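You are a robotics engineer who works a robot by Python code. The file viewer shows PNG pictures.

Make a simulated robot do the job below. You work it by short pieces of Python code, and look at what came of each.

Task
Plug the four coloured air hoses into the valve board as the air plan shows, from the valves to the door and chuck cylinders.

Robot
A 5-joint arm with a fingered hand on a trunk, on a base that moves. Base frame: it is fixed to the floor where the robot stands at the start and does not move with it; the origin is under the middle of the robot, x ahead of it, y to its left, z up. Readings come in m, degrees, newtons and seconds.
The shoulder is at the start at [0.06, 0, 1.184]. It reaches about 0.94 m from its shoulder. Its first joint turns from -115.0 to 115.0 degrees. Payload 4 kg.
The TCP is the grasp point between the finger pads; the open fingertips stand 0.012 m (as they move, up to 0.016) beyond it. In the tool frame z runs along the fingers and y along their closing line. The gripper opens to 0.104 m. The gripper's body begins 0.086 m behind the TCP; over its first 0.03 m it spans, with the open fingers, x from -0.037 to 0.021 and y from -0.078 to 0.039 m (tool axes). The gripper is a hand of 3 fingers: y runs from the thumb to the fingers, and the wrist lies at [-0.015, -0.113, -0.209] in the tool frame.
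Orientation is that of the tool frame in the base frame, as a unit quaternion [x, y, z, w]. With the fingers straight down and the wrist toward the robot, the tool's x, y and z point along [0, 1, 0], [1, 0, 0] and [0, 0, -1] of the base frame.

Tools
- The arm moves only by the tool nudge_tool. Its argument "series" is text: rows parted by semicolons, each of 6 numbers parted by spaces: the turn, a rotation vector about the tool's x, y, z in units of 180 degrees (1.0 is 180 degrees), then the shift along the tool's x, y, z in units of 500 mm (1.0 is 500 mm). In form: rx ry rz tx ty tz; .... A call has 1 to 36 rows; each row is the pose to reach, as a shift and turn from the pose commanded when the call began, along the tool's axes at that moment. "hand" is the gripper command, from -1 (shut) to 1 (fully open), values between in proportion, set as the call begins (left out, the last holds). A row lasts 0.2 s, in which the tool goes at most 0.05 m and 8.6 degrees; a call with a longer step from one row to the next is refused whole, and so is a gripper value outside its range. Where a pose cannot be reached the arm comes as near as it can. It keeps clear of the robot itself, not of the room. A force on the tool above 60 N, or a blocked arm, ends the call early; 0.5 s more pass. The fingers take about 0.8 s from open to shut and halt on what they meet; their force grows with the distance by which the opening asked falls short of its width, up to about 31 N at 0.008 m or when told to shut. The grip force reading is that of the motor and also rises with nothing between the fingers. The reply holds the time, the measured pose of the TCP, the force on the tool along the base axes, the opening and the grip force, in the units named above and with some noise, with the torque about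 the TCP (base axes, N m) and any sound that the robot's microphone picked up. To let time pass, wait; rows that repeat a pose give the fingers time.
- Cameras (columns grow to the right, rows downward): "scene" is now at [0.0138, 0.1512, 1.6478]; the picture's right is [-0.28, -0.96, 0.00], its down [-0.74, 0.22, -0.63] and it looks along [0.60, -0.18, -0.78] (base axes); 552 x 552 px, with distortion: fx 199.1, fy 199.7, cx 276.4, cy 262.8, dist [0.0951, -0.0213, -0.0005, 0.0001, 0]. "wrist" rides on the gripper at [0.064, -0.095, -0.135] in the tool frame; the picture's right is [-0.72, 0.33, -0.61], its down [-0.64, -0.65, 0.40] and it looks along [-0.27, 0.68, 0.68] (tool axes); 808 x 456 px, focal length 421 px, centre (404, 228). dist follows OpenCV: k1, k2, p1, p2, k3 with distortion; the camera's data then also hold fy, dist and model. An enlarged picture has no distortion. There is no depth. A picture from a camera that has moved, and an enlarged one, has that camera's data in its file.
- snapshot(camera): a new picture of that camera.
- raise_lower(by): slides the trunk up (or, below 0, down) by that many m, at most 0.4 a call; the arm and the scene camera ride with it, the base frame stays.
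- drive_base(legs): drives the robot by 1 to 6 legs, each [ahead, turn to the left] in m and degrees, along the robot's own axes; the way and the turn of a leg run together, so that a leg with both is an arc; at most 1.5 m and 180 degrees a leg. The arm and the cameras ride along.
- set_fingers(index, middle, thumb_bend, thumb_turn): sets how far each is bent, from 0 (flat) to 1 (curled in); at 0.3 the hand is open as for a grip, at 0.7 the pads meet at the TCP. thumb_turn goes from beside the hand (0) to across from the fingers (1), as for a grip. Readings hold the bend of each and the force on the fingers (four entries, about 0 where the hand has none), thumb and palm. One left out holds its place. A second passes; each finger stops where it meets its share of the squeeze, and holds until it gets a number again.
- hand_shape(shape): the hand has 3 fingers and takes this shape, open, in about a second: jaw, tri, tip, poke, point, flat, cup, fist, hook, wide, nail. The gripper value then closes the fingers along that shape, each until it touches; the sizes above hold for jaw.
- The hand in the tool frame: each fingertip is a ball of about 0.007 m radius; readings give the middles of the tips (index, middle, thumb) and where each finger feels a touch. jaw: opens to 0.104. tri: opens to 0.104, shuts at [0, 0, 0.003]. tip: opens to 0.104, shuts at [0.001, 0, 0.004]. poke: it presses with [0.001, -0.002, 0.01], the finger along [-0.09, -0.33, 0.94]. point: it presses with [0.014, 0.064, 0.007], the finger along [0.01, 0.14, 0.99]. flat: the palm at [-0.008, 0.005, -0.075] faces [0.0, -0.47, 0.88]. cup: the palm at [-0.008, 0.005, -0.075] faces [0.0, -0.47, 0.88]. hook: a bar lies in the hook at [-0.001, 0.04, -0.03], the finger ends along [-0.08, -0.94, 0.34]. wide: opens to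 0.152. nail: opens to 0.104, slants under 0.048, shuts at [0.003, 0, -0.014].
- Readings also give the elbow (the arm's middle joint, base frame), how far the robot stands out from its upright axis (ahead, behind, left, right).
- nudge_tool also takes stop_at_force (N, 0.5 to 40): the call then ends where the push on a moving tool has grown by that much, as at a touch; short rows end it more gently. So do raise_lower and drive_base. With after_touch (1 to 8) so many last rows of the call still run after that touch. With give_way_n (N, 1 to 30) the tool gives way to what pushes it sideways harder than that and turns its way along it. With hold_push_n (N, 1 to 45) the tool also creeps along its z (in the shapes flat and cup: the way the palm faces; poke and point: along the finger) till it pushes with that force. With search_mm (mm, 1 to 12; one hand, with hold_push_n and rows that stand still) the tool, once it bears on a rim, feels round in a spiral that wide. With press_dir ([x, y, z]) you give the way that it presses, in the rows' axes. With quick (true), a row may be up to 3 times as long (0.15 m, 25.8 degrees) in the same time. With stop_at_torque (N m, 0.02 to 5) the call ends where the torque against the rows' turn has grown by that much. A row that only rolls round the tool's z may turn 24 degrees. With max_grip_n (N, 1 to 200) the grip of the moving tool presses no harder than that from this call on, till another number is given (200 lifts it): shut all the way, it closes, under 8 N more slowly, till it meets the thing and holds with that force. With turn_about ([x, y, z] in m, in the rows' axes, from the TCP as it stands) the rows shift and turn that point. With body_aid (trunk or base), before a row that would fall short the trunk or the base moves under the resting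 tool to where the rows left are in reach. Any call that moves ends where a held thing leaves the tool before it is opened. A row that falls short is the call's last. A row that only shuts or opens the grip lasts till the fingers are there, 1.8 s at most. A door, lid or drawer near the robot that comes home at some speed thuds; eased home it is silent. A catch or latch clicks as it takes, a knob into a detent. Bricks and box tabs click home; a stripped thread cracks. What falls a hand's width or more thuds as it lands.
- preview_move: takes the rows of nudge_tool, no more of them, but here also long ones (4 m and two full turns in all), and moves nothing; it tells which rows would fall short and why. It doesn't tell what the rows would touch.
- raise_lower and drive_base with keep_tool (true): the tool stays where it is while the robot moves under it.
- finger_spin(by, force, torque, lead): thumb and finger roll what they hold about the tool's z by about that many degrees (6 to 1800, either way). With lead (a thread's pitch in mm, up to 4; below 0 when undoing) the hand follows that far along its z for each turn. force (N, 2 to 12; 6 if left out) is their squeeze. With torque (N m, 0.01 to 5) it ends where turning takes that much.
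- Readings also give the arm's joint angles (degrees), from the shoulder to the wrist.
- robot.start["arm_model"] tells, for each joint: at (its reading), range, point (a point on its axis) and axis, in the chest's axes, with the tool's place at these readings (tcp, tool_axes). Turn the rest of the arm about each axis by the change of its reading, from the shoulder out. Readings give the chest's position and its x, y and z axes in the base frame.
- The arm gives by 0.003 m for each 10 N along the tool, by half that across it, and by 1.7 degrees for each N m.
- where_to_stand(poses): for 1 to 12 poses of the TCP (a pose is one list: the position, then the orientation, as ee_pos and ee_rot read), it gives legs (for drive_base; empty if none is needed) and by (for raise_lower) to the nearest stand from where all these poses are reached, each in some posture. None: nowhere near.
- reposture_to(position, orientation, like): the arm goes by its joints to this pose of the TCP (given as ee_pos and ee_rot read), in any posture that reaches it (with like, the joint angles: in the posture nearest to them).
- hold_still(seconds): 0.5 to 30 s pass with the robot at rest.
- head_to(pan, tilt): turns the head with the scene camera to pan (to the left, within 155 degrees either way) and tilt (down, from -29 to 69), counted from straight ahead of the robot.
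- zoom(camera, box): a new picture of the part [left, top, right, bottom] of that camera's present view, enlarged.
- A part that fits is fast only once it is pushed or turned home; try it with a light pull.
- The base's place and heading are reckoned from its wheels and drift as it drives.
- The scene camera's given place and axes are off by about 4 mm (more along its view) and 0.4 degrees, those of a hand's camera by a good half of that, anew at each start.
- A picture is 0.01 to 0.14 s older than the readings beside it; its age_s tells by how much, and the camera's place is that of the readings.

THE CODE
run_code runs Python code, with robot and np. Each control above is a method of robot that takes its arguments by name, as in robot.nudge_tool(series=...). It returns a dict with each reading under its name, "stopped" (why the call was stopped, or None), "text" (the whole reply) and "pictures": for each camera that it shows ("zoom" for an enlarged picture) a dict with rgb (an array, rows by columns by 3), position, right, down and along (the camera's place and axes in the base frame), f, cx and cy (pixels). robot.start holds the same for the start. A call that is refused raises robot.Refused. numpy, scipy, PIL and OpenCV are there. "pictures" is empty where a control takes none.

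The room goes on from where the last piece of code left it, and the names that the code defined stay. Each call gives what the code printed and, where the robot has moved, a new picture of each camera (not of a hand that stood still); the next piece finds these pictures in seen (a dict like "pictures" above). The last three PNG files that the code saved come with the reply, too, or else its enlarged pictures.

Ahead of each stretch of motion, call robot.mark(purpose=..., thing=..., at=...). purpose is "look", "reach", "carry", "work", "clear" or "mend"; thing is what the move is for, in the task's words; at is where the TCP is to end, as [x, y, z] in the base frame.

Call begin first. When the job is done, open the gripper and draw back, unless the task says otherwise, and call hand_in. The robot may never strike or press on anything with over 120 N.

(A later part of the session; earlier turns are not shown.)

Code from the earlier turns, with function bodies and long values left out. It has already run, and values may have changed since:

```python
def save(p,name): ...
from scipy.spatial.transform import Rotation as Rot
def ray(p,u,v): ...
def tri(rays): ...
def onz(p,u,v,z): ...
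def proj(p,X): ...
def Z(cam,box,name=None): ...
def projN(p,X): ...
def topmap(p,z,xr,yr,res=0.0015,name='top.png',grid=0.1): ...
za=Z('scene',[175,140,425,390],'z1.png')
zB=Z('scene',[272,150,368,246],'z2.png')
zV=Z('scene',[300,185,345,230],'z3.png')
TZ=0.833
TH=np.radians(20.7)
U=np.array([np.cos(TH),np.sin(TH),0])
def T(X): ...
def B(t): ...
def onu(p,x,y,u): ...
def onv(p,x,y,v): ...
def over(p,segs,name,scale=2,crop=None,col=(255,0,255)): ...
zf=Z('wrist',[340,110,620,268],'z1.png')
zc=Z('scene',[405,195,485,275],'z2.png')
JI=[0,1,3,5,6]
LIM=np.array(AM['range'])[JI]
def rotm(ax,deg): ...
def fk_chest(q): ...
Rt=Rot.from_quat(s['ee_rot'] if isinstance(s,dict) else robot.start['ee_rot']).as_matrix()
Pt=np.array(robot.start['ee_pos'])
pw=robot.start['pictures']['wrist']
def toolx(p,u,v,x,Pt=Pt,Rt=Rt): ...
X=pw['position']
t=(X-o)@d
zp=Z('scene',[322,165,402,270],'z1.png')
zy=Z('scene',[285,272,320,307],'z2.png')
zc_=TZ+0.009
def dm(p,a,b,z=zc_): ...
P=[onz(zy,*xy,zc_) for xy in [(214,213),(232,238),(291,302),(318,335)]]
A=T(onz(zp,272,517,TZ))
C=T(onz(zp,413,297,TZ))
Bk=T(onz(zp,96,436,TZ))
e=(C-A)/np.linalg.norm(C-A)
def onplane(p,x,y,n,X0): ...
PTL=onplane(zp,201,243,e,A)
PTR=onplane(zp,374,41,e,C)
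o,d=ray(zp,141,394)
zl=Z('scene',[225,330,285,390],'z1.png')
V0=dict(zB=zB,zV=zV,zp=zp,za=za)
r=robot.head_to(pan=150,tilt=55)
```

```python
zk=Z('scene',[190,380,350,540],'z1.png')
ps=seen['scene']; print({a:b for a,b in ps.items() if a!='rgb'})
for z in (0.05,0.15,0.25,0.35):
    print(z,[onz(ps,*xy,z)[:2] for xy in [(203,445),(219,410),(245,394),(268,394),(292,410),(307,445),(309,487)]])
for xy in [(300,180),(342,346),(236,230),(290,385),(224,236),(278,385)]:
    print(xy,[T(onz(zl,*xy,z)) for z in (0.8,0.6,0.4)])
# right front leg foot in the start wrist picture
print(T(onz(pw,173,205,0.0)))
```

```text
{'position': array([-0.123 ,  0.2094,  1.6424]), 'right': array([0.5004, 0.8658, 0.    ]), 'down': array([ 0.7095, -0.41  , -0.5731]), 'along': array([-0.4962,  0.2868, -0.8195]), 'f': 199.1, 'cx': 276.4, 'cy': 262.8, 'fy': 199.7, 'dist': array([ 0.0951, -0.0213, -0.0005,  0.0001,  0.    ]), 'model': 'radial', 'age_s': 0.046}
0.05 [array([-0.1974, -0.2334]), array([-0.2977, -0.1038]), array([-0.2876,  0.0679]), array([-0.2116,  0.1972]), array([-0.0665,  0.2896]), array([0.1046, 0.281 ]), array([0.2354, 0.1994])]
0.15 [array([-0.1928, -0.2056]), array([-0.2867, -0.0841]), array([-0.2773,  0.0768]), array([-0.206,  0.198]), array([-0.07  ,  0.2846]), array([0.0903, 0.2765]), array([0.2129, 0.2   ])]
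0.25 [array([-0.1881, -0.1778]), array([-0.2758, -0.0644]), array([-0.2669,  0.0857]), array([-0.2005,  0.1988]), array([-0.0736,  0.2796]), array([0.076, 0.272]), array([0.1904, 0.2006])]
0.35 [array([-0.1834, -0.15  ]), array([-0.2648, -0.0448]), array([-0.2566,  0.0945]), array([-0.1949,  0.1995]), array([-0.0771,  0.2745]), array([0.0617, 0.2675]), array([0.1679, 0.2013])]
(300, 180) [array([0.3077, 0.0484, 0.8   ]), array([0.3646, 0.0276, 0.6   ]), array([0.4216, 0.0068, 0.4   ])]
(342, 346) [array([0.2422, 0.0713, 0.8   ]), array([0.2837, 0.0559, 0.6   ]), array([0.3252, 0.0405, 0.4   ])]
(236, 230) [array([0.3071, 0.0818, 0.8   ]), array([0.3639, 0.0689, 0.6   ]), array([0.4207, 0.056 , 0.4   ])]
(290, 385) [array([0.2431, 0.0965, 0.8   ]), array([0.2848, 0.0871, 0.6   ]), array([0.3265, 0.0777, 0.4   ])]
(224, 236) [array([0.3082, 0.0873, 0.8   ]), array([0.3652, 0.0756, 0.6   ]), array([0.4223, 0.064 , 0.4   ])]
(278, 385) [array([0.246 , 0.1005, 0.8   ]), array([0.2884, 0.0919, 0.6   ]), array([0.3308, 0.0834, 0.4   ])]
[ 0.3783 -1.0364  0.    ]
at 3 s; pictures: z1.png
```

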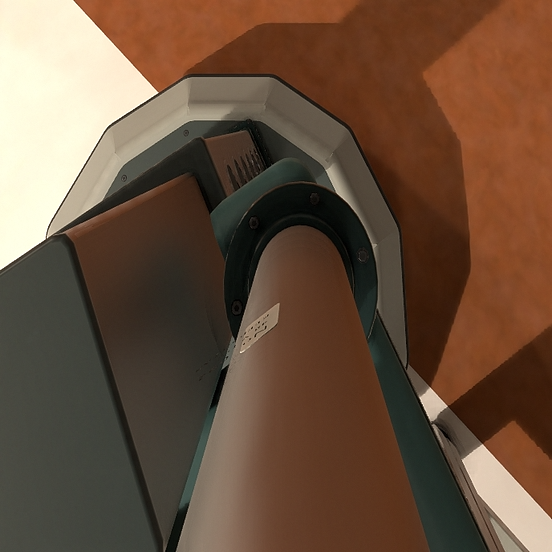

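```python
from scipy.optimize import least_squares
def Rz(d): return rotm([0,0,1],d)
def fk(q,ch):
    Rc,pc=ch; p,R,pts=fk_chest(q); return pc+Rc@p,Rc@R,pts@Rc.T+pc
def chest_T(u,v,hd,z): return Rz(hd+np.degrees(TH)),B([u,v,z])
def dirT(a): return B([np.cos(np.radians(a)),np.sin(np.radians(a)),0])
def solve(res,q0s):
    best=None
    for q0 in q0s:
        r=least_squares(res,np.clip(q0,LIM[:,0]+1,LIM[:,1]-1),bounds=(LIM[:,0],LIM[:,1]),x_scale=10)
        if best is None or r.cost<best.cost-1e-12: best=r
    return best.x,np.sqrt(2*best.cost)
def seeds(X,ch,rolls):
    d=ch[0].T@(X-ch[1])-[0.06,0,0]; y=-np.degrees(np.arctan2(d[1],d[0]))
    return [np.array([y,40,100,40,r]) for r in rolls]
def ik_pick(X,p,psi,ch,rolls,delta=0):
    def res(q):
        P,R,_=fk(q,ch); return np.r_[(P-X)*10,R[:,1]@p-np.sin(np.radians(delta)),-R[2,1]-np.sin(np.radians(psi))]
    q,e=solve(res,seeds(X,ch,rolls)); P,R,pts=fk(q,ch); pt=R.T@p
    return q,e,pt,pts
def ik_axis(X,n,pt,ch,q0s,off=np.zeros(3)):
    def res(q):
        P,R,_=fk(q,ch); return np.r_[(P+R@off-X)*10,R@pt-n]
    return solve(res,q0s)
def segdist(a,b,c,d):
    t=np.linspace(0,1,60)[:,None];A=a+(b-a)*t;e=d-c;s=np.clip((A-c)@e/(e@e),0,1)[:,None];return np.linalg.norm(A-(c+s*e),axis=1).min()
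ports0={'1A':(-0.62,0.898),'1B':(-0.668,0.898),'2A':(-0.716,0.898),'2B':(-0.764,0.898),'SHUT':(-0.476,1.026),'OPEN':(-0.618,1.026),'CLAMP':(-0.80,1.026),'FREE':(-0.90,1.026)}
for bv in (-0.42,-0.46,-0.5):
  ch=chest_T(0.06,bv,-45,1.33)
  print('base v',bv)
  for n,(u,v,a) in dict(red=(0.41,-0.447,-107),blue=(0.35,-0.464,-89),green=(0.494,-0.49,-91)).items():
    q,e,pt,pts=ik_pick(B([u,v,0.844]),dirT(a),-3,ch,[150,-150])
    print('  ',n,q.round(0),round(e,4),'p_tool',pt,'beta',np.degrees(np.arcsin(pt[2])).round(1),'wrist',T(pts[3]))
  for n,be in [('1A',20),('1B',12),('2A',12),('2B',12),('FREE',10)]:
    pt=np.array([np.cos(np.radians(be)),0,np.sin(np.radians(be))]);X=B([0.637,*ports0[n]])
    q,e=ik_axis(X,U,pt,ch,seeds(X,ch,[90,-90]));P,R,pts=fk(q,ch)
    print('  ',n,q.round(0),round(e,4),'wrist',T(pts[3]),'elbow',T(pts[2]),'plan dist',segdist(T(pts[2]),T(pts[3]),PTL,PTR).round(3),segdist(T(pts[4]),T(pts[3]),PTL,PTR).round(3),'cam',T(P+R@[0.064,-0.095,-0.135]))
```

```text
base v -0.42
   red [ -54.   79.   88.   59. -147.] 0.0 p_tool [0.9218 0.     0.3876] beta 22.8 wrist [ 0.5554 -0.3921  1.0248]
   blue [ -50.   72.  108.   41. -172.] 0.0508 p_tool [ 0.995  -0.0471  0.0876] beta 5.0 wrist [ 0.4749 -0.4319  1.0448]
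   green [-42.  79.  77.  64. 172.] 0.0816 p_tool [ 0.9932  0.0791 -0.0856] beta -4.9 wrist [ 0.6181 -0.4881  1.0475]
   1A [-25.  65.  95.   3.  81.] 0.0 wrist [ 0.5513 -0.6279  1.1203] elbow [ 0.4054 -0.5742  1.4412] plan dist 0.066 0.064 cam [ 0.651  -0.6205  1.0745]
   1B [-20.  67.  85.  17.  72.] 0.0 wrist [ 0.5788 -0.6831  1.1287] elbow [ 0.3999 -0.6002  1.4258] plan dist 0.08 0.075 cam [ 0.6715 -0.6679  1.0716]
   2A [-16.  69.  80.  20.  68.] 0.0 wrist [ 0.5788 -0.7274  1.1289] elbow [ 0.3917 -0.6234  1.4141] plan dist 0.069 0.063 cam [ 0.6715 -0.7132  1.0716]
   2B [-12.  72.  73.  23.  64.] 0.0 wrist [ 0.5788 -0.7718  1.1291] elbow [ 0.383  -0.6447  1.3986] plan dist 0.059 0.051 cam [ 0.6715 -0.7584  1.0716]
   FREE [-3. 70. 51. 48. 53.] 0.0 wrist [ 0.5858 -0.9037  1.2588] elbow [ 0.3475 -0.6862  1.4106] plan dist 0.166 0.1 cam [ 0.6766 -0.89    1.1983]
base v -0.46
   red [ -62.   83.   80.   67. -136.] 0.0 p_tool [0.8468 0.     0.532 ] beta 32.1 wrist [ 0.563  -0.3641  1.0069]
   blue [ -59.   73.  105.   43. -163.] 0.0 p_tool [ 0.9812 -0.      0.1931] beta 11.1 wrist [ 0.4729 -0.4066  1.0401]
   green [ -50.   80.   76.   64. -172.] 0.0111 p_tool [ 0.9959 -0.0108  0.0896] beta 5.1 wrist [ 0.619  -0.4593  1.0447]
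   1A [-29.  64.  98.   2.  85.] 0.0 wrist [ 0.5513 -0.6329  1.1201] elbow [ 0.4111 -0.5922  1.4454] plan dist 0.065 0.063 cam [ 0.651  -0.6244  1.0744]
   1B [-24.  66.  89.  15.  76.] 0.0 wrist [ 0.5787 -0.6861  1.1285] elbow [ 0.4062 -0.6196  1.4333] plan dist 0.079 0.074 cam [ 0.6715 -0.6702  1.0716]
   2A [-19.  68.  84.  17.  71.] 0.0 wrist [ 0.5788 -0.7305  1.1287] elbow [ 0.3986 -0.6442  1.4241] plan dist 0.068 0.062 cam [ 0.6715 -0.7155  1.0716]
   2B [-15.  70.  79.  20.  67.] 0.0 wrist [ 0.5788 -0.7748  1.1289] elbow [ 0.3903 -0.6671  1.4118] plan dist 0.058 0.05 cam [ 0.6715 -0.7607  1.0716]
   FREE [-5. 65. 62. 43. 56.] 0.0 wrist [ 0.5858 -0.9063  1.2588] elbow [ 0.3504 -0.7096  1.4406] plan dist 0.166 0.099 cam [ 0.6766 -0.8919  1.1984]
base v -0.5
   red [ -69.   90.   67.   80. -125.] 0.0 p_tool [0.7275 0.     0.6861] beta 43.3 wrist [ 0.5706 -0.3345  0.9797]
   blue [ -69.   75.  100.   49. -150.] 0.0 p_tool [0.9381 0.     0.3462] beta 20.3 wrist [ 0.4717 -0.3753  1.0288]
   green [ -56.   81.   74.   66. -165.] 0.0 p_tool [0.985  0.     0.1723] beta 9.9 wrist [ 0.6188 -0.4412  1.0412]
   1A [-33.  63. 100.   1.  90.] 0.0 wrist [ 0.5513 -0.6378  1.1198] elbow [ 0.4158 -0.6091  1.4483] plan dist 0.063 0.062 cam [ 0.651  -0.6283  1.0743]
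   1B [-28.  65.  92.  13.  80.] 0.0 wrist [ 0.5787 -0.6891  1.1282] elbow [ 0.4118 -0.6377  1.439 ] plan dist 0.078 0.073 cam [ 0.6715 -0.6725  1.0716]
   2A [-23.  66.  88.  15.  75.] 0.0 wrist [ 0.5788 -0.7335  1.1285] elbow [ 0.405  -0.6638  1.432 ] plan dist 0.068 0.061 cam [ 0.6715 -0.7177  1.0716]
   2B [-19.  68.  83.  18.  71.] 0.0 wrist [ 0.5788 -0.7779  1.1288] elbow [ 0.3972 -0.6882  1.4222] plan dist 0.058 0.049 cam [ 0.6715 -0.763   1.0716]
   FREE [-8. 61. 70. 39. 58.] 0.0 wrist [ 0.5858 -0.9088  1.2587] elbow [ 0.3531 -0.7324  1.4632] plan dist 0.166 0.099 cam [ 0.6766 -0.8938  1.1985]
at 3 s; pictures: none, as the robot has not moved
```

```python
def show(r,keys=('stopped','t','ee_pos','ee_rot','ft_force','moment','opening','grasp_force','bend','finger forces','fingertips','joint angles','robot x, y, heading','chest position')):
    global last; last=r
    for k in keys: print(k,r.get(k),end=' | ')
    print('\nTCP(T)',T(r['ee_pos']),'F(T)',T(r['ft_force']).round(1))
    ex=[l for l in r['text'].split('\n') if l.split(':')[0] not in r]
    if ex: print('TEXT:',ex)
    ex={k:v for k,v in r.items() if k not in robot.start and k!='pictures'}
    if ex: print('EXTRA:',ex)
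robot.mark(purpose='reach',thing='red air hose (stand before the valve board)',at=B([0.41,-0.447,0.844]).tolist())
r=robot.drive_base(legs=[[0,-60.6],[0.414,0],[0,36.5]]); show(r)
r=robot.head_to(pan=35,tilt=52)
S1=robot.snapshot(camera='scene')['pictures']['scene']
def zoomat(cam,X,half,name=None,pic=None):
    pic=pic or robot.snapshot(camera=cam)['pictures'][cam]
    c=proj(pic,X); h,w=pic['rgb'].shape[:2]; hx=half; hy=half*h/w
    cx=np.clip(c[0],hx,w-hx);cy=np.clip(c[1],hy,h-hy)
    return Z(cam,[cx-hx,cy-hy,cx+hx,cy+hy],name)
V1=dict(left=zoomat('scene',B([0.68,-0.55,0.98]),46,'z1.png',S1),right=zoomat('scene',B([0.66,-0.82,1.0]),46,'z2.png',S1),plan=zoomat('scene',B([0.45,-0.78,0.97]),70,'z3.png',S1),all=zoomat('scene',B([0.55,-0.45,0.9]),150,None,S1))
r=robot.raise_lower(by=0.145); show(r)
```

```text
stopped None | t 9.9 | ee_pos [0.256, -0.774, 1.2019] | ee_rot [1.0, -0.021, 0.004, -0.001] | ft_force [0.1, -0.2, -0.1] | moment [-0.03, -0.01, 0.02] | opening 0.1037 | grasp_force 0.1 | bend [0.3, 0.3, 0.3, 0.97] | finger forces [0.1, 0.0, 0.0, 0.0, 0.1, 0.1] | fingertips [[0.0058, 0.0579, 0.0031], [-0.0109, 0.059, 0.004], [0.0004, -0.0591, 0.002]] | joint angles [68.0, -17.7, 0.0, 131.3, 0.0, 29.5, 0.6] | robot x, y, heading [0.1965, -0.3681, -23.8] | chest position [0.1986, -0.3631, 1.1838] | 
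TCP(T) [-0.0341 -0.8145  1.2019] F(T) [ 0.  -0.2 -0.1]
stopped None | t 14.5 | ee_pos [0.2551, -0.7735, 1.3461] | ee_rot [1.0, -0.021, 0.004, -0.001] | ft_force [-0.5, -0.6, -0.1] | moment [-0.01, 0.01, 0.02] | opening 0.1037 | grasp_force 0.2 | bend [0.3, 0.3, 0.3, 0.97] | finger forces [0.0, 0.1, 0.0, 0.0, 0.0, 0.0] | fingertips [[0.0058, 0.0579, 0.0031], [-0.0109, 0.059, 0.004], [0.0004, -0.0591, 0.002]] | joint angles [68.0, -17.8, 0.0, 131.4, 0.0, 29.5, 0.6] | robot x, y, heading [0.1965, -0.3681, -23.8] | chest position [0.1982, -0.3641, 1.3287] | 
TCP(T) [-0.0348 -0.8137  1.3461] F(T) [-0.7 -0.4 -0.1]
at 15 s; pictures: scene, wrist, z1.png, z2.png, z3.png
```

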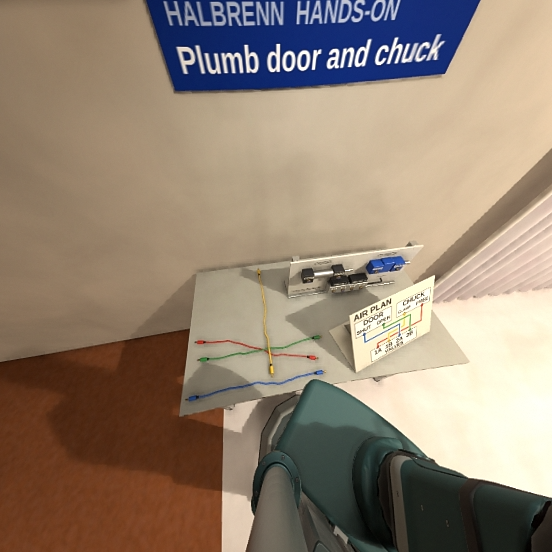

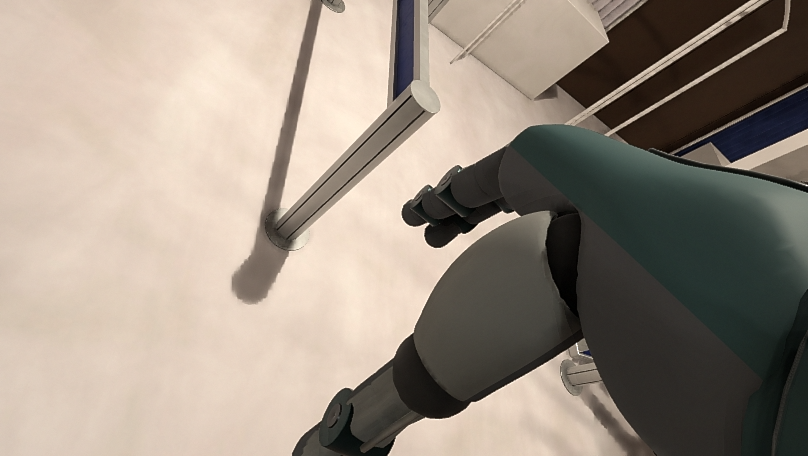

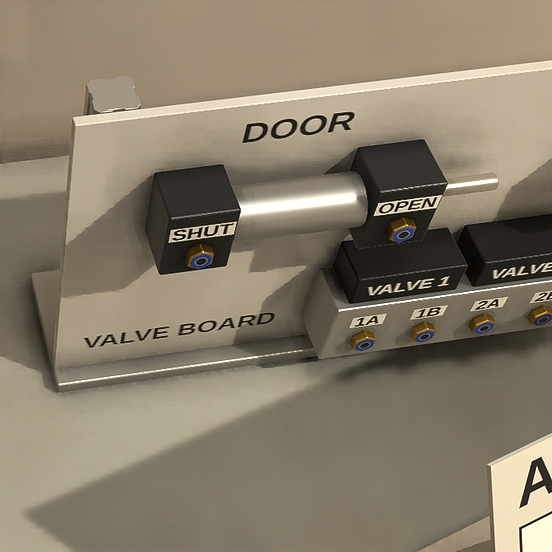

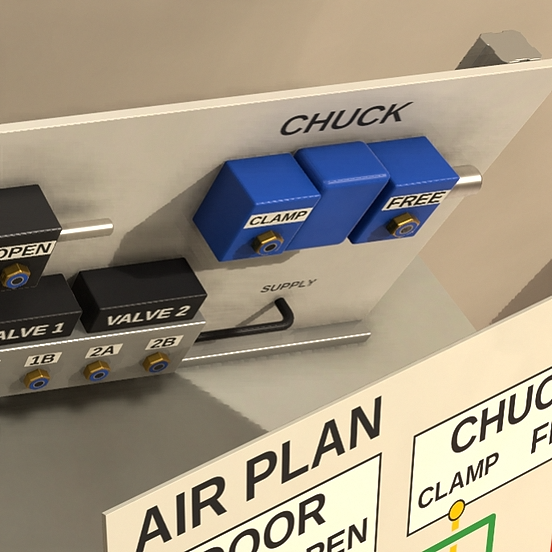

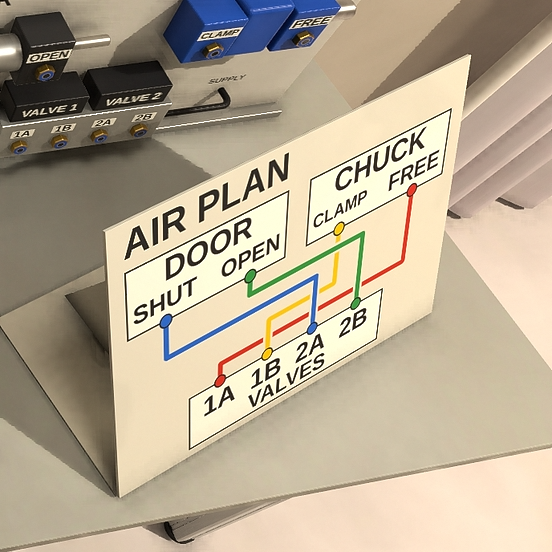

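```python
S2=seen['scene']
V2=dict(left=zoomat('scene',B([0.68,-0.55,0.98]),46,'z1.png',S2),right=zoomat('scene',B([0.66,-0.82,1.0]),46,'z2.png',S2),plugs=zoomat('scene',B([0.42,-0.38,0.84]),46,'z3.png',S2),all=zoomat('scene',B([0.55,-0.45,0.9]),150,None,S2))
print(T(S1['position']),T(S2['position']))
```

```text
[ 0.2101 -0.2578  1.6464] [ 0.2103 -0.2578  1.7912]
at 15 s; pictures: z1.png, z2.png, z3.png
```

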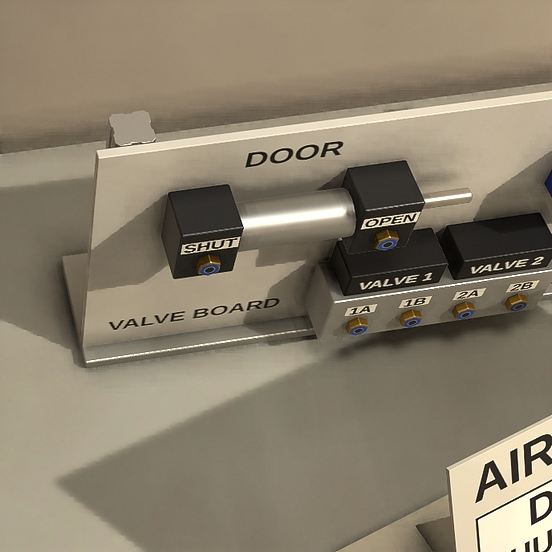

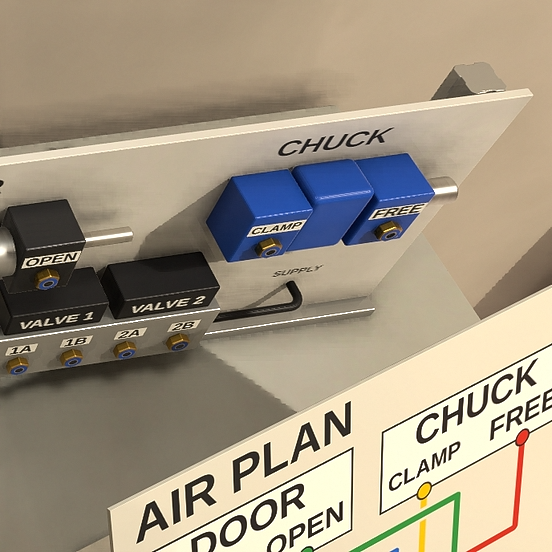

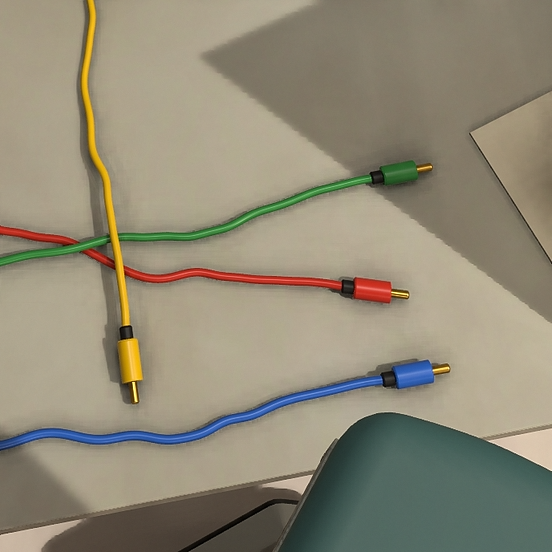

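```python
obs={
'SHUT':[(V0['zB'],164.5,334.5),(V1['left'],201,261.5),(V2['left'],209,269.5)],
'OPEN':[(V0['zB'],279.5,279),(V1['left'],404,236),(V2['left'],389,244),(V1['right'],16,281),(V2['right'],47,284)],
'1A':[(V0['zV'],212,410.5),(V1['left'],365,343.5),(V2['left'],358,329.5),(V2['right'],19,369)],
'1B':[(V0['zV'],284,372.5),(V1['left'],424,336),(V2['left'],412,321.5),(V1['right'],38,383),(V2['right'],73,361)],
'2A':[(V0['zV'],353,335),(V1['left'],484,327),(V2['left'],465,313.5),(V1['right'],98,374),(V2['right'],127,353)],
'2B':[(V0['zV'],421,298.5),(V1['right'],158,366),(V2['left'],519,305.5),(V2['right'],180,345)],
'CLAMP':[(V0['zB'],410,214.5),(V1['right'],270,248),(V2['right'],270,252)],
'FREE':[(V0['zB'],476,183),(V1['right'],405,230),(V2['right'],391,234)],
'bTL':[(V0['zB'],60,248),(V1['left'],74,125),(V2['left'],96,157)],
'bTR':[(V0['zB'],527,46),(V2['right'],533,95)],
'shutBackTL':[(V0['zB'],109,281),(V1['left'],155,171),(V2['left'],171,191)],
'shutFrontTL':[(V0['zB'],140,303),(V1['left'],167,216),(V2['left'],180,233)],
'shutFrontBL':[(V0['zB'],137,358),(V1['left'],160,275),(V2['left'],173,279)],
'openFrontTR':[(V0['zB'],297,228),(V1['left'],447,181),(V2['left'],426,200)],
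'clampFrontTL':[(V0['zB'],393,185),(V1['right'],252,206),(V2['right'],254,218)],
'blockFrontTL':[(V0['zV'],165,361),(V1['left'],337,311),(V2['left'],333,305)],
'planTL':[(V0['zp'],201,243),(V1['plan'],105,231),(V2['right'],109,508),(V1['right'],103,512)],
'planTR':[(V0['zp'],374,41),(V1['plan'],470,55)],
'planBL':[(V0['zp'],272,517),(V1['plan'],121,496)],
'planB':[(V0['zp'],96,436),(V2['plugs'],470,132)],
'footL':[(V0['zB'],65,510),(V1['left'],57,391),(V2['left'],83,367)],
}
def isV0(p): return abs(p['position'][0]-0.0138)<1e-3
def allrays(x,k):
    out=[]
    for p,a,b in obs[k]:
        o,d=ray(p,a,b)
        if isV0(p): Rr=Rz(x[2]); o=Rr@o+[x[0],x[1],0]; d=Rr@d
        out.append((o,d))
    return out
def res(x):
    out=[x[0]/0.006*0.001,x[1]/0.006*0.001,x[2]/1.0*0.001]
    for k in obs:
        rs=allrays(x,k);X,_=tri(rs)
        for o,d in rs: out+=list((np.eye(3)-np.outer(d,d))@(X-o))
    return out
sol=least_squares(res,[0,0,0]);print(sol.x)
PTS={}
for k in obs:
    X,e=tri(allrays(sol.x,k));PTS[k]=X;print(k,T(X),np.round(np.array(e)*1000,1))
```

```text
[-0.0071 -0.0006 -0.2097]
SHUT [ 0.6745 -0.486   1.0167] [0.4 0.3 0.2]
OPEN [ 0.6728 -0.6269  1.0178] [0.2 0.7 1.2 0.8 0.9]
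1A [ 0.6745 -0.6357  0.8831] [0.3 0.4 0.4 0.2]
1B [ 0.6736 -0.6833  0.8839] [0.1 0.3 0.1 0.3 0.3]
2A [ 0.6732 -0.7314  0.8847] [0.1 0.1 0.2 0.5 0.5]
2B [ 0.6726 -0.7798  0.8853] [0.2 0.6 0.3 0.1]
CLAMP [ 0.6712 -0.8068  1.0196] [0.1 0.3 0.4]
FREE [ 0.673  -0.9105  1.0168] [0.6 0.6 0.6]
bTL [ 0.7249 -0.4044  1.1086] [0.3 0.5 0.3]
bTR [ 0.7199 -1.0056  1.1119] [0.1 0.1]
shutBackTL [ 0.7286 -0.4653  1.0505] [1.1 0.5 1.5]
shutFrontTL [ 0.6858 -0.4619  1.0542] [0.9 0.8 0.5]
shutFrontBL [ 0.6819 -0.462   0.9977] [0.4 0.4 0.2]
openFrontTR [ 0.683  -0.6504  1.0568] [0.3 0.6 0.4]
clampFrontTL [ 0.6846 -0.7865  1.0512] [0.7 0.5 0.5]
blockFrontTL [ 0.6835 -0.6075  0.9193] [1.6 0.6 1.8]
planTL [ 0.4703 -0.5755  1.0802] [0.6 0.6 0.3 0.8]
planTR [ 0.5806 -0.9752  1.0883] [0.3 0.3]
planBL [ 0.3257 -0.6215  0.8142] [0.2 0.2]
planB [ 0.5125 -0.5666  0.8095] [0.4 0.4]
footL [ 0.7089 -0.4055  0.8217] [0.8 0.4 1. ]
at 15 s; pictures: none, as the robot has not moved
```

```python
from scipy.interpolate import PchipInterpolator, CubicSpline
def curq(r=None): r=r or last; return np.array(r['joint angles'])[JI]
def curch(r=None): r=r or last; return np.array(r['chest axes']).T,np.array(r['chest position'])
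def curpose(r=None): r=r or last; return np.array(r['ee_pos']),Rot.from_quat(r['ee_rot']).as_matrix()
def rows(poses,ref=None):
    P,R=ref or curpose(); out=[]
    for p,Rr in poses:
        out.append(' '.join('%.5f'%x for x in np.r_[Rot.from_matrix(R.T@Rr).as_rotvec()/np.pi,R.T@(p-P)/0.5]))
    return '; '.join(out)
def qfit(r=None):
    # joint angles whose model pose best matches the measured pose
    P,R=curpose(r);ch=curch(r)
    def res(q):
        p,Rr,_=fk(q,ch);return np.r_[(p-P)*20,Rot.from_matrix(R.T@Rr).as_rotvec()]
    return least_squares(res,curq(r)).x
def jpath(qs,ch,ds=0.04,da=7.5,ease=True,nmin=2):
    qs=np.array(qs,float)
    def cost(Q):
        F=[fk(q,ch)[:2] for q in Q]
        return np.array([max(np.linalg.norm(F[i+1][0]-F[i][0])/ds,np.degrees(Rot.from_matrix(F[i][1].T@F[i+1][1]).magnitude())/da,np.abs(Q[i+1]-Q[i]).max()/9.0) for i in range(len(Q)-1)])
    t=np.r_[0,np.cumsum([max(1e-3,cost(np.linspace(qs[i],qs[i+1],6)).sum()) for i in range(len(qs)-1)])]
    sp=PchipInterpolator(t,qs) if len(qs)>2 else (lambda x:qs[0]+np.outer(np.atleast_1d(x)/t[-1],qs[1]-qs[0]))
    tt=np.linspace(0,t[-1],300);c=np.r_[0,np.cumsum(cost(sp(tt)))];L=c[-1]
    n=nmin
    while True:
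        w=np.ones(n)
        if ease:
            for i,f in enumerate((0.4,0.75)):
                if n>2*i+1: w[i]=min(w[i],f);w[n-1-i]=min(w[n-1-i],f)
        if w.sum()>=L: break
        n+=1
    Q=sp(np.interp(np.cumsum(w)/w.sum()*L,c,tt))
    return Q
def poses_of(Q,ch): return [fk(q,ch)[:2] for q in Q]
def listpath(Q,ch):
    for q in Q:
        P,R,pts=fk(q,ch);print(q.round(0),'tcp',T(P).round(3),'wrist',T(pts[3]).round(3),'cam',T(P+R@[0.064,-0.095,-0.135]).round(3))
ch=curch();print(curq(),qfit(),fk(curq(),ch)[0]-curpose()[0])
TZ=0.82
pp=V2['plugs']
for n,(a,b) in dict(red=((356,289),(391,292)),green=((384,175),(416,170)),blue=((396,378),(433,373)),yellow=((128,340),(131,380))).items():
    A_=onz(pp,*a,TZ+0.007);B_=onz(pp,*b,TZ+0.007);d=T(B_-A_);print(n,T((A_+B_)/2),np.degrees(np.arctan2(d[1],d[0])).round(1),np.linalg.norm(d).round(4))
q,e,pt,pts=ik_pick(B([0.412,-0.457,0.83]),dirT(-107),-3,ch,[-150]);print(q,e,pt,np.degrees(np.arcsin(pt[2])))
```

```text
[ 68.  -17.8 131.4  29.5   0.6] [ 68.074  -17.8147 131.4384  29.4949   0.6024] [ 0.0005 -0.0002  0.0002]
red [ 0.4055 -0.452   0.827 ] -104.1 0.0259
green [ 0.4858 -0.4963  0.827 ] -90.9 0.026
blue [ 0.346  -0.4655  0.827 ] -92.7 0.027
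yellow [ 0.3896 -0.2663  0.827 ] 176.1 0.0261
[ -49.3052   79.3766   87.7468   56.4581 -152.4706] 1.87977319684337e-12 [0.9476 0.     0.3193] 18.6180215760382
at 15 s; pictures: none, as the robot has not moved
```

```python
qp,e,pt,pts=ik_pick(B([0.4055,-0.452,0.83]),dirT(-105),-6,ch,[-150]);print(qp,e,pt,np.degrees(np.arcsin(pt[2])))
Pp,Rp,_=fk(qp,ch)
def ik_pose(X,Rd,ch,q0,w=0.05):
    def res(q):
        p,Rr,_=fk(q,ch);return np.r_[(p-X)*10,w*Rot.from_matrix(Rd.T@Rr).as_rotvec()]
    return solve(res,[np.array(q0,float)])[0]
def ik_a(X,avert_deg,roll,ch,q0):
    # TCP at X, roll axis pitched avert_deg below the horizontal, given roll
    def res(q):
        p,Rr,_=fk(q,ch);return np.r_[(p-X)*10,(pitch_of(q)-avert_deg)*0.02,(q[4]-roll)*0.02]
    return solve(res,[np.array(q0,float)])[0]
def pitch_of(q): return q[1]+q[2]+q[3]-90
print(pitch_of(qp),pitch_of(curq()))
qh=ik_a(Pp+[0,0,0.22],pitch_of(qp)-15,qp[4],ch,qp)
qm=ik_a(B([0.42,-0.56,1.25]),88,-105,ch,qp)
Q=jpath([qfit(),qm,qh],ch);listpath(Q,ch)
print(robot.preview_move(series=rows(poses_of(Q,ch)))['text'])
```

```text
[ -50.2166   80.5883   86.2881   59.5009 -154.009 ] 1.2646951785998098e-11 [0.9477 0.     0.3192] 18.611913893332726
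136.37733267291247 53.10000000000002
[ 66. -18. 131.  30.  -1.] tcp [-0.023 -0.816  1.345] wrist [ 0.003 -0.707  1.555] cam [ 0.071 -0.751  1.481]
[ 63. -18. 131.  31.  -3.] tcp [-0.001 -0.819  1.343] wrist [ 0.019 -0.712  1.555] cam [ 0.089 -0.748  1.479]
[ 58. -18. 131.  32.  -6.] tcp [ 0.028 -0.822  1.341] wrist [ 0.04  -0.718  1.555] cam [ 0.112 -0.744  1.476]
[ 54. -18. 131.  33.  -9.] tcp [ 0.056 -0.822  1.338] wrist [ 0.061 -0.722  1.555] cam [ 0.133 -0.737  1.473]
[ 49. -17. 131.  34. -12.] tcp [ 0.083 -0.82   1.335] wrist [ 0.082 -0.725  1.554] cam [ 0.153 -0.729  1.47 ]
[ 45. -17. 131.  35. -15.] tcp [ 0.109 -0.816  1.333] wrist [ 0.102 -0.727  1.553] cam [ 0.171 -0.72   1.468]
[ 41. -17. 131.  36. -18.] tcp [ 0.133 -0.811  1.33 ] wrist [ 0.123 -0.727  1.553] cam [ 0.187 -0.71   1.465]
[ 36. -17. 131.  37. -21.] tcp [ 0.156 -0.805  1.327] wrist [ 0.143 -0.725  1.552] cam [ 0.202 -0.7    1.463]
[ 32. -17. 131.  37. -25.] tcp [ 0.179 -0.797  1.324] wrist [ 0.162 -0.723  1.55 ] cam [ 0.215 -0.689  1.46 ]
[ 28. -16. 131.  38. -28.] tcp [ 0.199 -0.788  1.322] wrist [ 0.182 -0.719  1.549] cam [ 0.227 -0.678  1.458]
[ 24. -16. 131.  39. -32.] tcp [ 0.219 -0.779  1.319] wrist [ 0.2   -0.714  1.548] cam [ 0.237 -0.667  1.455]
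[ 20. -15. 131.  40. -35.] tcp [ 0.237 -0.769  1.316] wrist [ 0.218 -0.708  1.546] cam [ 0.246 -0.657  1.453]
[ 17. -15. 131.  41. -39.] tcp [ 0.255 -0.758  1.313] wrist [ 0.236 -0.702  1.544] cam [ 0.254 -0.647  1.451]
[ 13. -14. 131.  42. -42.] tcp [ 0.271 -0.747  1.31 ] wrist [ 0.252 -0.694  1.542] cam [ 0.261 -0.637  1.449]
[  9. -14. 131.  42. -46.] tcp [ 0.286 -0.735  1.307] wrist [ 0.269 -0.686  1.54 ] cam [ 0.267 -0.628  1.447]
[  6. -13. 131.  43. -50.] tcp [ 0.3   -0.723  1.304] wrist [ 0.284 -0.677  1.538] cam [ 0.273 -0.619  1.445]
[  2. -13. 131.  44. -54.] tcp [ 0.313 -0.711  1.301] wrist [ 0.299 -0.667  1.535] cam [ 0.278 -0.611  1.443]
[ -1. -12. 130.  45. -58.] tcp [ 0.326 -0.699  1.298] wrist [ 0.313 -0.657  1.532] cam [ 0.282 -0.604  1.441]
[ -4. -11. 130.  45. -62.] tcp [ 0.337 -0.687  1.295] wrist [ 0.327 -0.646  1.529] cam [ 0.287 -0.597  1.439]
[ -7. -11. 130.  46. -66.] tcp [ 0.348 -0.674  1.291] wrist [ 0.339 -0.635  1.526] cam [ 0.291 -0.592  1.437]
[-11. -10. 130.  47. -70.] tcp [ 0.359 -0.662  1.288] wrist [ 0.352 -0.623  1.523] cam [ 0.296 -0.587  1.435]
[-14.  -9. 130.  47. -74.] tcp [ 0.368 -0.649  1.284] wrist [ 0.363 -0.611  1.519] cam [ 0.301 -0.582  1.433]
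[-17.  -8. 130.  48. -78.] tcp [ 0.377 -0.636  1.28 ] wrist [ 0.374 -0.599  1.515] cam [ 0.306 -0.578  1.431]
[-19.  -7. 130.  48. -83.] tcp [ 0.386 -0.624  1.275] wrist [ 0.384 -0.586  1.511] cam [ 0.312 -0.574  1.429]
[-22.  -6. 129.  49. -87.] tcp [ 0.394 -0.611  1.271] wrist [ 0.393 -0.573  1.506] cam [ 0.318 -0.57   1.426]
[-25.  -5. 129.  50. -91.] tcp [ 0.401 -0.598  1.266] wrist [ 0.402 -0.561  1.502] cam [ 0.326 -0.567  1.423]
[-28.  -4. 129.  50. -96.] tcp [ 0.408 -0.585  1.261] wrist [ 0.411 -0.548  1.496] cam [ 0.333 -0.564  1.42 ]
[ -30.   -3.  129.   51. -101.] tcp [ 0.414 -0.572  1.256] wrist [ 0.418 -0.535  1.491] cam [ 0.342 -0.56   1.416]
[ -33.   -2.  129.   51. -105.] tcp [ 0.42  -0.559  1.25 ] wrist [ 0.426 -0.522  1.485] cam [ 0.351 -0.557  1.412]
[ -35.    0.  128.   51. -110.] tcp [ 0.426 -0.547  1.241] wrist [ 0.434 -0.509  1.477] cam [ 0.362 -0.553  1.406]
[ -37.    3.  128.   52. -115.] tcp [ 0.43  -0.535  1.229] wrist [ 0.444 -0.498  1.464] cam [ 0.374 -0.549  1.396]
[ -39.    6.  127.   52. -119.] tcp [ 0.434 -0.523  1.213] wrist [ 0.455 -0.487  1.448] cam [ 0.389 -0.545  1.383]
[ -41.   10.  126.   53. -124.] tcp [ 0.436 -0.512  1.195] wrist [ 0.466 -0.476  1.429] cam [ 0.403 -0.541  1.366]
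[ -43.   14.  125.   53. -129.] tcp [ 0.437 -0.501  1.174] wrist [ 0.476 -0.465  1.407] cam [ 0.418 -0.536  1.347]
[ -44.   18.  124.   53. -134.] tcp [ 0.435 -0.49   1.152] wrist [ 0.485 -0.454  1.382] cam [ 0.431 -0.53   1.324]
[ -46.   22.  123.   53. -138.] tcp [ 0.432 -0.48   1.128] wrist [ 0.493 -0.444  1.356] cam [ 0.443 -0.524  1.299]
[ -47.   27.  122.   54. -143.] tcp [ 0.426 -0.47   1.104] wrist [ 0.499 -0.434  1.328] cam [ 0.454 -0.517  1.272]
[ -49.   32.  121.   54. -148.] tcp [ 0.418 -0.461  1.079] wrist [ 0.502 -0.424  1.298] cam [ 0.462 -0.51   1.243]
[ -50.   35.  121.   54. -152.] tcp [ 0.41  -0.455  1.06 ] wrist [ 0.503 -0.417  1.276] cam [ 0.467 -0.504  1.22 ]
[ -50.   37.  120.   54. -154.] tcp [ 0.406 -0.452  1.05 ] wrist [ 0.503 -0.413  1.264] cam [ 0.468 -0.501  1.208]
Traceback (most recent call last):
  File "code20", line 18, in <module>
    print(robot.preview_move(series=rows(poses_of(Q,ch)))['text'])
          ~~~~~~~~~~~~~~~~~~^^^^^^^^^^^^^^^^^^^^^^^^^^^^^
Refused: the rows must be a list of 1 to 36 entries
at 15 s; pictures: none, as the robot has not moved
```

```python
qm=ik_a(B([0.40,-0.62,1.24]),84,-88,ch,qp)
Q=jpath([qfit(),qm,qh],ch,da=8.3);print(len(Q))
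if len(Q)>36:
    Q=jpath([qfit(),qm,qh],ch,da=8.45,ease=False);print(len(Q))
listpath(Q[::4],ch)
def hv(op): return float(np.clip(2*op/0.104-1,-1,1))
def go(Q,**kw):
    ch=curch();ps=poses_of(Q,ch)
    r=None
    for i in range(0,len(ps),36):
        r=robot.nudge_tool(series=rows(ps[i:i+36]),**kw);globals()['last']=r
        if r['stopped']: break
    show(r);return r
pv=robot.preview_move(series=rows(poses_of(Q[:36],ch)))['text'];print(pv)
if pv.startswith('every row'):
    robot.mark(purpose='reach',thing='red air hose plug',at=Pp.tolist())
    r=go(Q,hand=hv(0.034))
```

```text
36
[ 66. -18. 131.  30.  -1.] tcp [-0.022 -0.817  1.345] wrist [ 0.004 -0.707  1.555] cam [ 0.071 -0.751  1.48 ]
[ 47. -17. 131.  33. -14.] tcp [ 0.093 -0.825  1.334] wrist [ 0.09  -0.727  1.552] cam [ 0.16  -0.728  1.467]
[ 29. -15. 131.  35. -29.] tcp [ 0.198 -0.801  1.318] wrist [ 0.179 -0.725  1.543] cam [ 0.226 -0.687  1.451]
[ 12. -12. 131.  38. -45.] tcp [ 0.281 -0.757  1.299] wrist [ 0.261 -0.7    1.529] cam [ 0.266 -0.645  1.435]
[ -3.  -8. 130.  41. -62.] tcp [ 0.342 -0.703  1.276] wrist [ 0.331 -0.66   1.511] cam [ 0.293 -0.611  1.42 ]
[-16.  -3. 130.  44. -80.] tcp [ 0.387 -0.644  1.251] wrist [ 0.387 -0.608  1.487] cam [ 0.317 -0.588  1.404]
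[ -28.    4.  128.   47. -100.] tcp [ 0.416 -0.585  1.219] wrist [ 0.432 -0.551  1.454] cam [ 0.351 -0.572  1.383]
[ -38.   15.  126.   50. -120.] tcp [ 0.431 -0.529  1.164] wrist [ 0.474 -0.496  1.396] cam [ 0.401 -0.554  1.337]
[ -46.   29.  122.   53. -142.] tcp [ 0.423 -0.477  1.092] wrist [ 0.5   -0.44   1.315] cam [ 0.451 -0.523  1.261]
would fall short: row 24, 25, 26, 27, 28, 29 (row 24: the arm can't take that pose from this posture; short by 0.018 m and 327.0 degrees; another posture of the arm reaches the last pose; with body_aid the robot looks for a place from which the rows are in reach)
fingertips at the last pose, as now bent (base frame): [[0.482, -0.293, 1.041], [0.48, -0.276, 1.036], [0.597, -0.275, 1.057]]
at 15 s; pictures: scene, wrist
```

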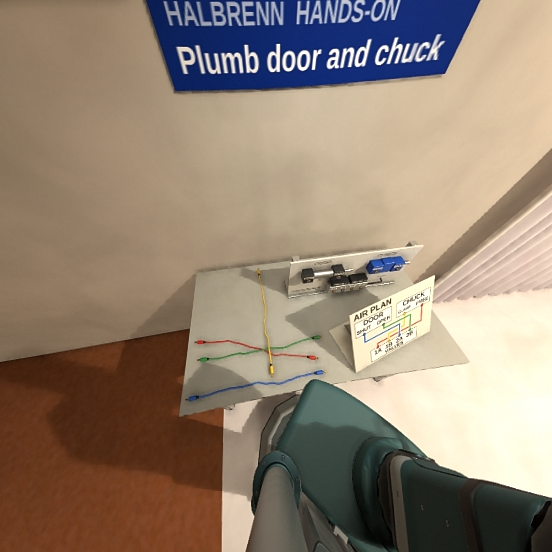

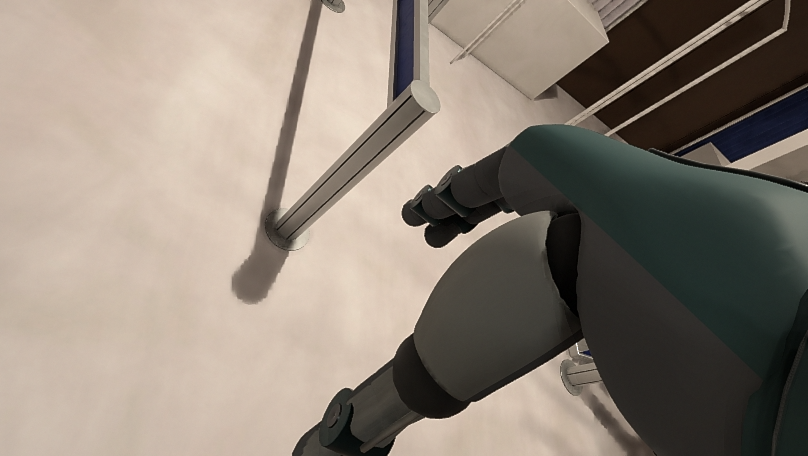

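```python
def rows(poses,ref=None):
    P,R=ref or curpose(); out=[]; prev=np.zeros(3)
    for p,Rr in poses:
        rv=Rot.from_matrix(R.T@Rr).as_rotvec(); a=np.linalg.norm(rv)
        if a>1e-6:
            alt=rv*(a-2*np.pi)/a
            if np.linalg.norm(alt-prev)<np.linalg.norm(rv-prev): rv=alt
        prev=rv
        out.append(' '.join('%.5f'%x for x in np.r_[rv/np.pi,R.T@(p-P)/0.5]))
    return '; '.join(out)
ser=rows(poses_of(Q,ch))
arr=np.array([[float(x) for x in r_.split()] for r_ in ser.split(';')]);print((np.linalg.norm(np.diff(arr[:,:3],axis=0),axis=1)*180).round(1), np.abs(arr).max(0))
pv=robot.preview_move(series=ser)['text'];print(pv)
```

```text
[ 6.1  8.1  8.1  8.1  8.1  8.1  8.1  8.1  8.1  8.1  8.1  8.1  8.1  8.1  8.1  8.1  8.1  8.1  8.1  8.1  8.1  8.1  8.1  8.1  8.1  8.1  8.2  8.2  8.4
  8.7  9.1  9.8 10.9  9.2  5.4] [0.0614 0.39   1.5023 0.648  1.0097 0.5986]
every row is in reach
fingertips at the last pose, as now bent (base frame): [[0.482, -0.293, 1.041], [0.48, -0.276, 1.036], [0.597, -0.275, 1.057]]
at 15 s; pictures: scene, wrist
```

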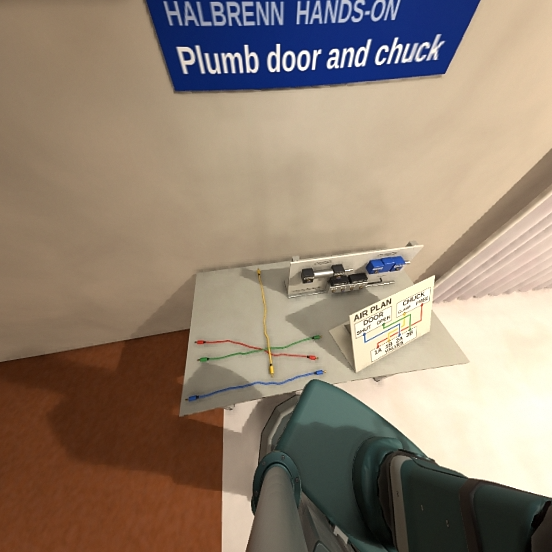

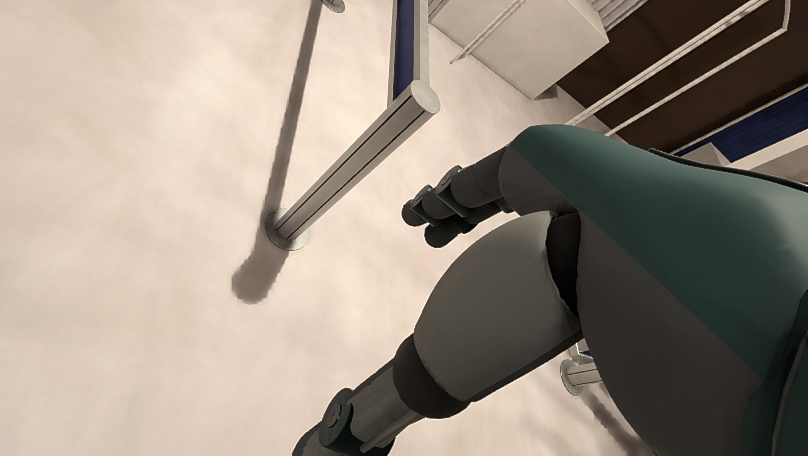

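```python
robot.mark(purpose='reach',thing='red air hose plug',at=Pp.tolist())
r=go(Q[:16],hand=hv(0.034))
M1=dict(r=r,w=r['pictures']['wrist'],s=r['pictures']['scene']); save(M1['w'],'z1.png')
M1['hand']=zoomat('scene',np.array(r['ee_pos'])+[0,0,0.12],90,'z2.png',M1['s'])
if not r['stopped']: r=go(Q[16:])
M2=dict(r=r,w=r['pictures']['wrist'],s=r['pictures']['scene'])
M2['hand']=zoomat('scene',np.array(r['ee_pos'])+[0,0,0.12],70,'z3.png',M2['s'])
```

```text
stopped None | t 18.3 | ee_pos [0.5586, -0.5564, 1.2827] | ee_rot [0.498, 0.826, -0.265, -0.003] | ft_force [0.1, -0.1, -0.7] | moment [-0.04, 0.0, 0.01] | opening 0.0343 | grasp_force 0.1 | bend [0.57, 0.57, 0.56, 1.0] | finger forces [0.0, 0.1, 0.1, 0.1, 0.0, 0.1] | fingertips [[0.0067, 0.0229, 0.0041], [-0.011, 0.0244, 0.0041], [-0.0004, -0.0252, 0.0032]] | joint angles [1.1, -8.8, 0.0, 130.6, 0.0, 40.3, -57.8] | robot x, y, heading [0.1965, -0.3681, -23.8] | chest position [0.1979, -0.3642, 1.3287] | 
TCP(T) [ 0.3259 -0.7179  1.2827] F(T) [ 0.1 -0.1 -0.7]
EXTRA: {"joints allow a turn about the tool's z of": [0.0, 0.0]}
Traceback (most recent call last):
  File "code23", line 4, in <module>
    M1=dict(r=r,w=r['pictures']['wrist'],s=r['pictures']['scene']); save(M1['w'],'z1.png')
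                  ~~~~~~~~~~~~~^^^^^^^^^
KeyError: 'wrist'
at 18 s; pictures: scene, wrist
```

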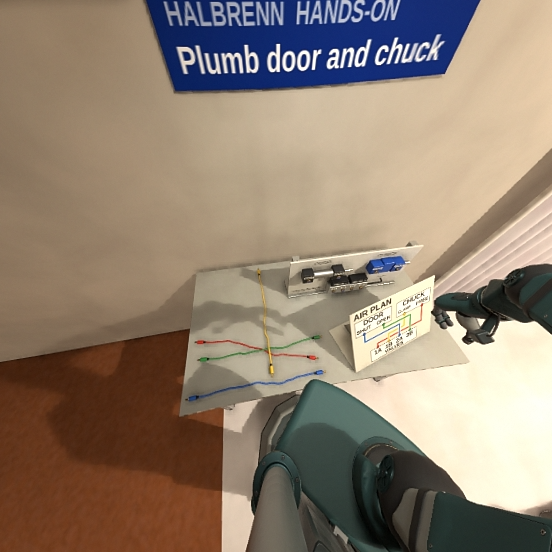

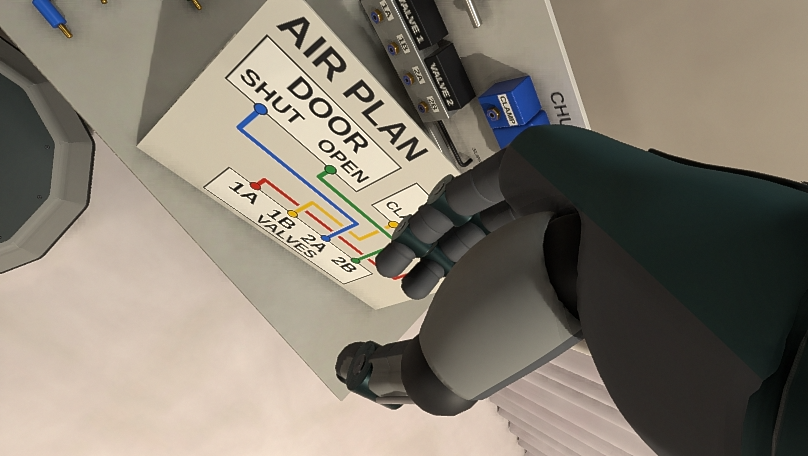

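```python
def snap(c): return robot.snapshot(camera=c)['pictures'][c]
M1=dict(r=last,w=snap('wrist'),s=snap('scene'))
M1['hand']=zoomat('scene',np.array(last['ee_pos'])+[0,0,0.12],70,'z1.png',M1['s'])
M1['ports']=Z('wrist',[330,0,560,130],'z2.png')
r=go(Q[16:])
M2=dict(r=r,w=snap('wrist'),s=snap('scene'))
M2['hand']=zoomat('scene',np.array(r['ee_pos'])+[0,0,0.12],70,'z3.png',M2['s'])
```

```text
stopped None | t 22.9 | ee_pos [0.5409, -0.2791, 1.05] | ee_rot [0.728, -0.673, 0.132, 0.028] | ft_force [-0.2, -0.2, -0.1] | moment [-0.03, 0.02, 0.03] | opening 0.0344 | grasp_force 0.1 | bend [0.57, 0.57, 0.56, 1.0] | finger forces [0.0, 0.0, 0.0, 0.0, 0.0, 0.1] | fingertips [[0.0067, 0.0229, 0.0041], [-0.011, 0.0244, 0.0041], [-0.0004, -0.0252, 0.0032]] | joint angles [-50.1, 37.4, 0.0, 119.7, 0.0, 54.5, -154.0] | robot x, y, heading [0.1965, -0.3681, -23.8] | chest position [0.1983, -0.3641, 1.3287] | 
TCP(T) [ 0.4073 -0.4523  1.05  ] F(T) [-0.3 -0.1 -0.1]
EXTRA: {"joints allow a turn about the tool's z of": [0.0, 0.0]}
at 23 s; pictures: scene, wrist, z1.png, z2.png, z3.png
```

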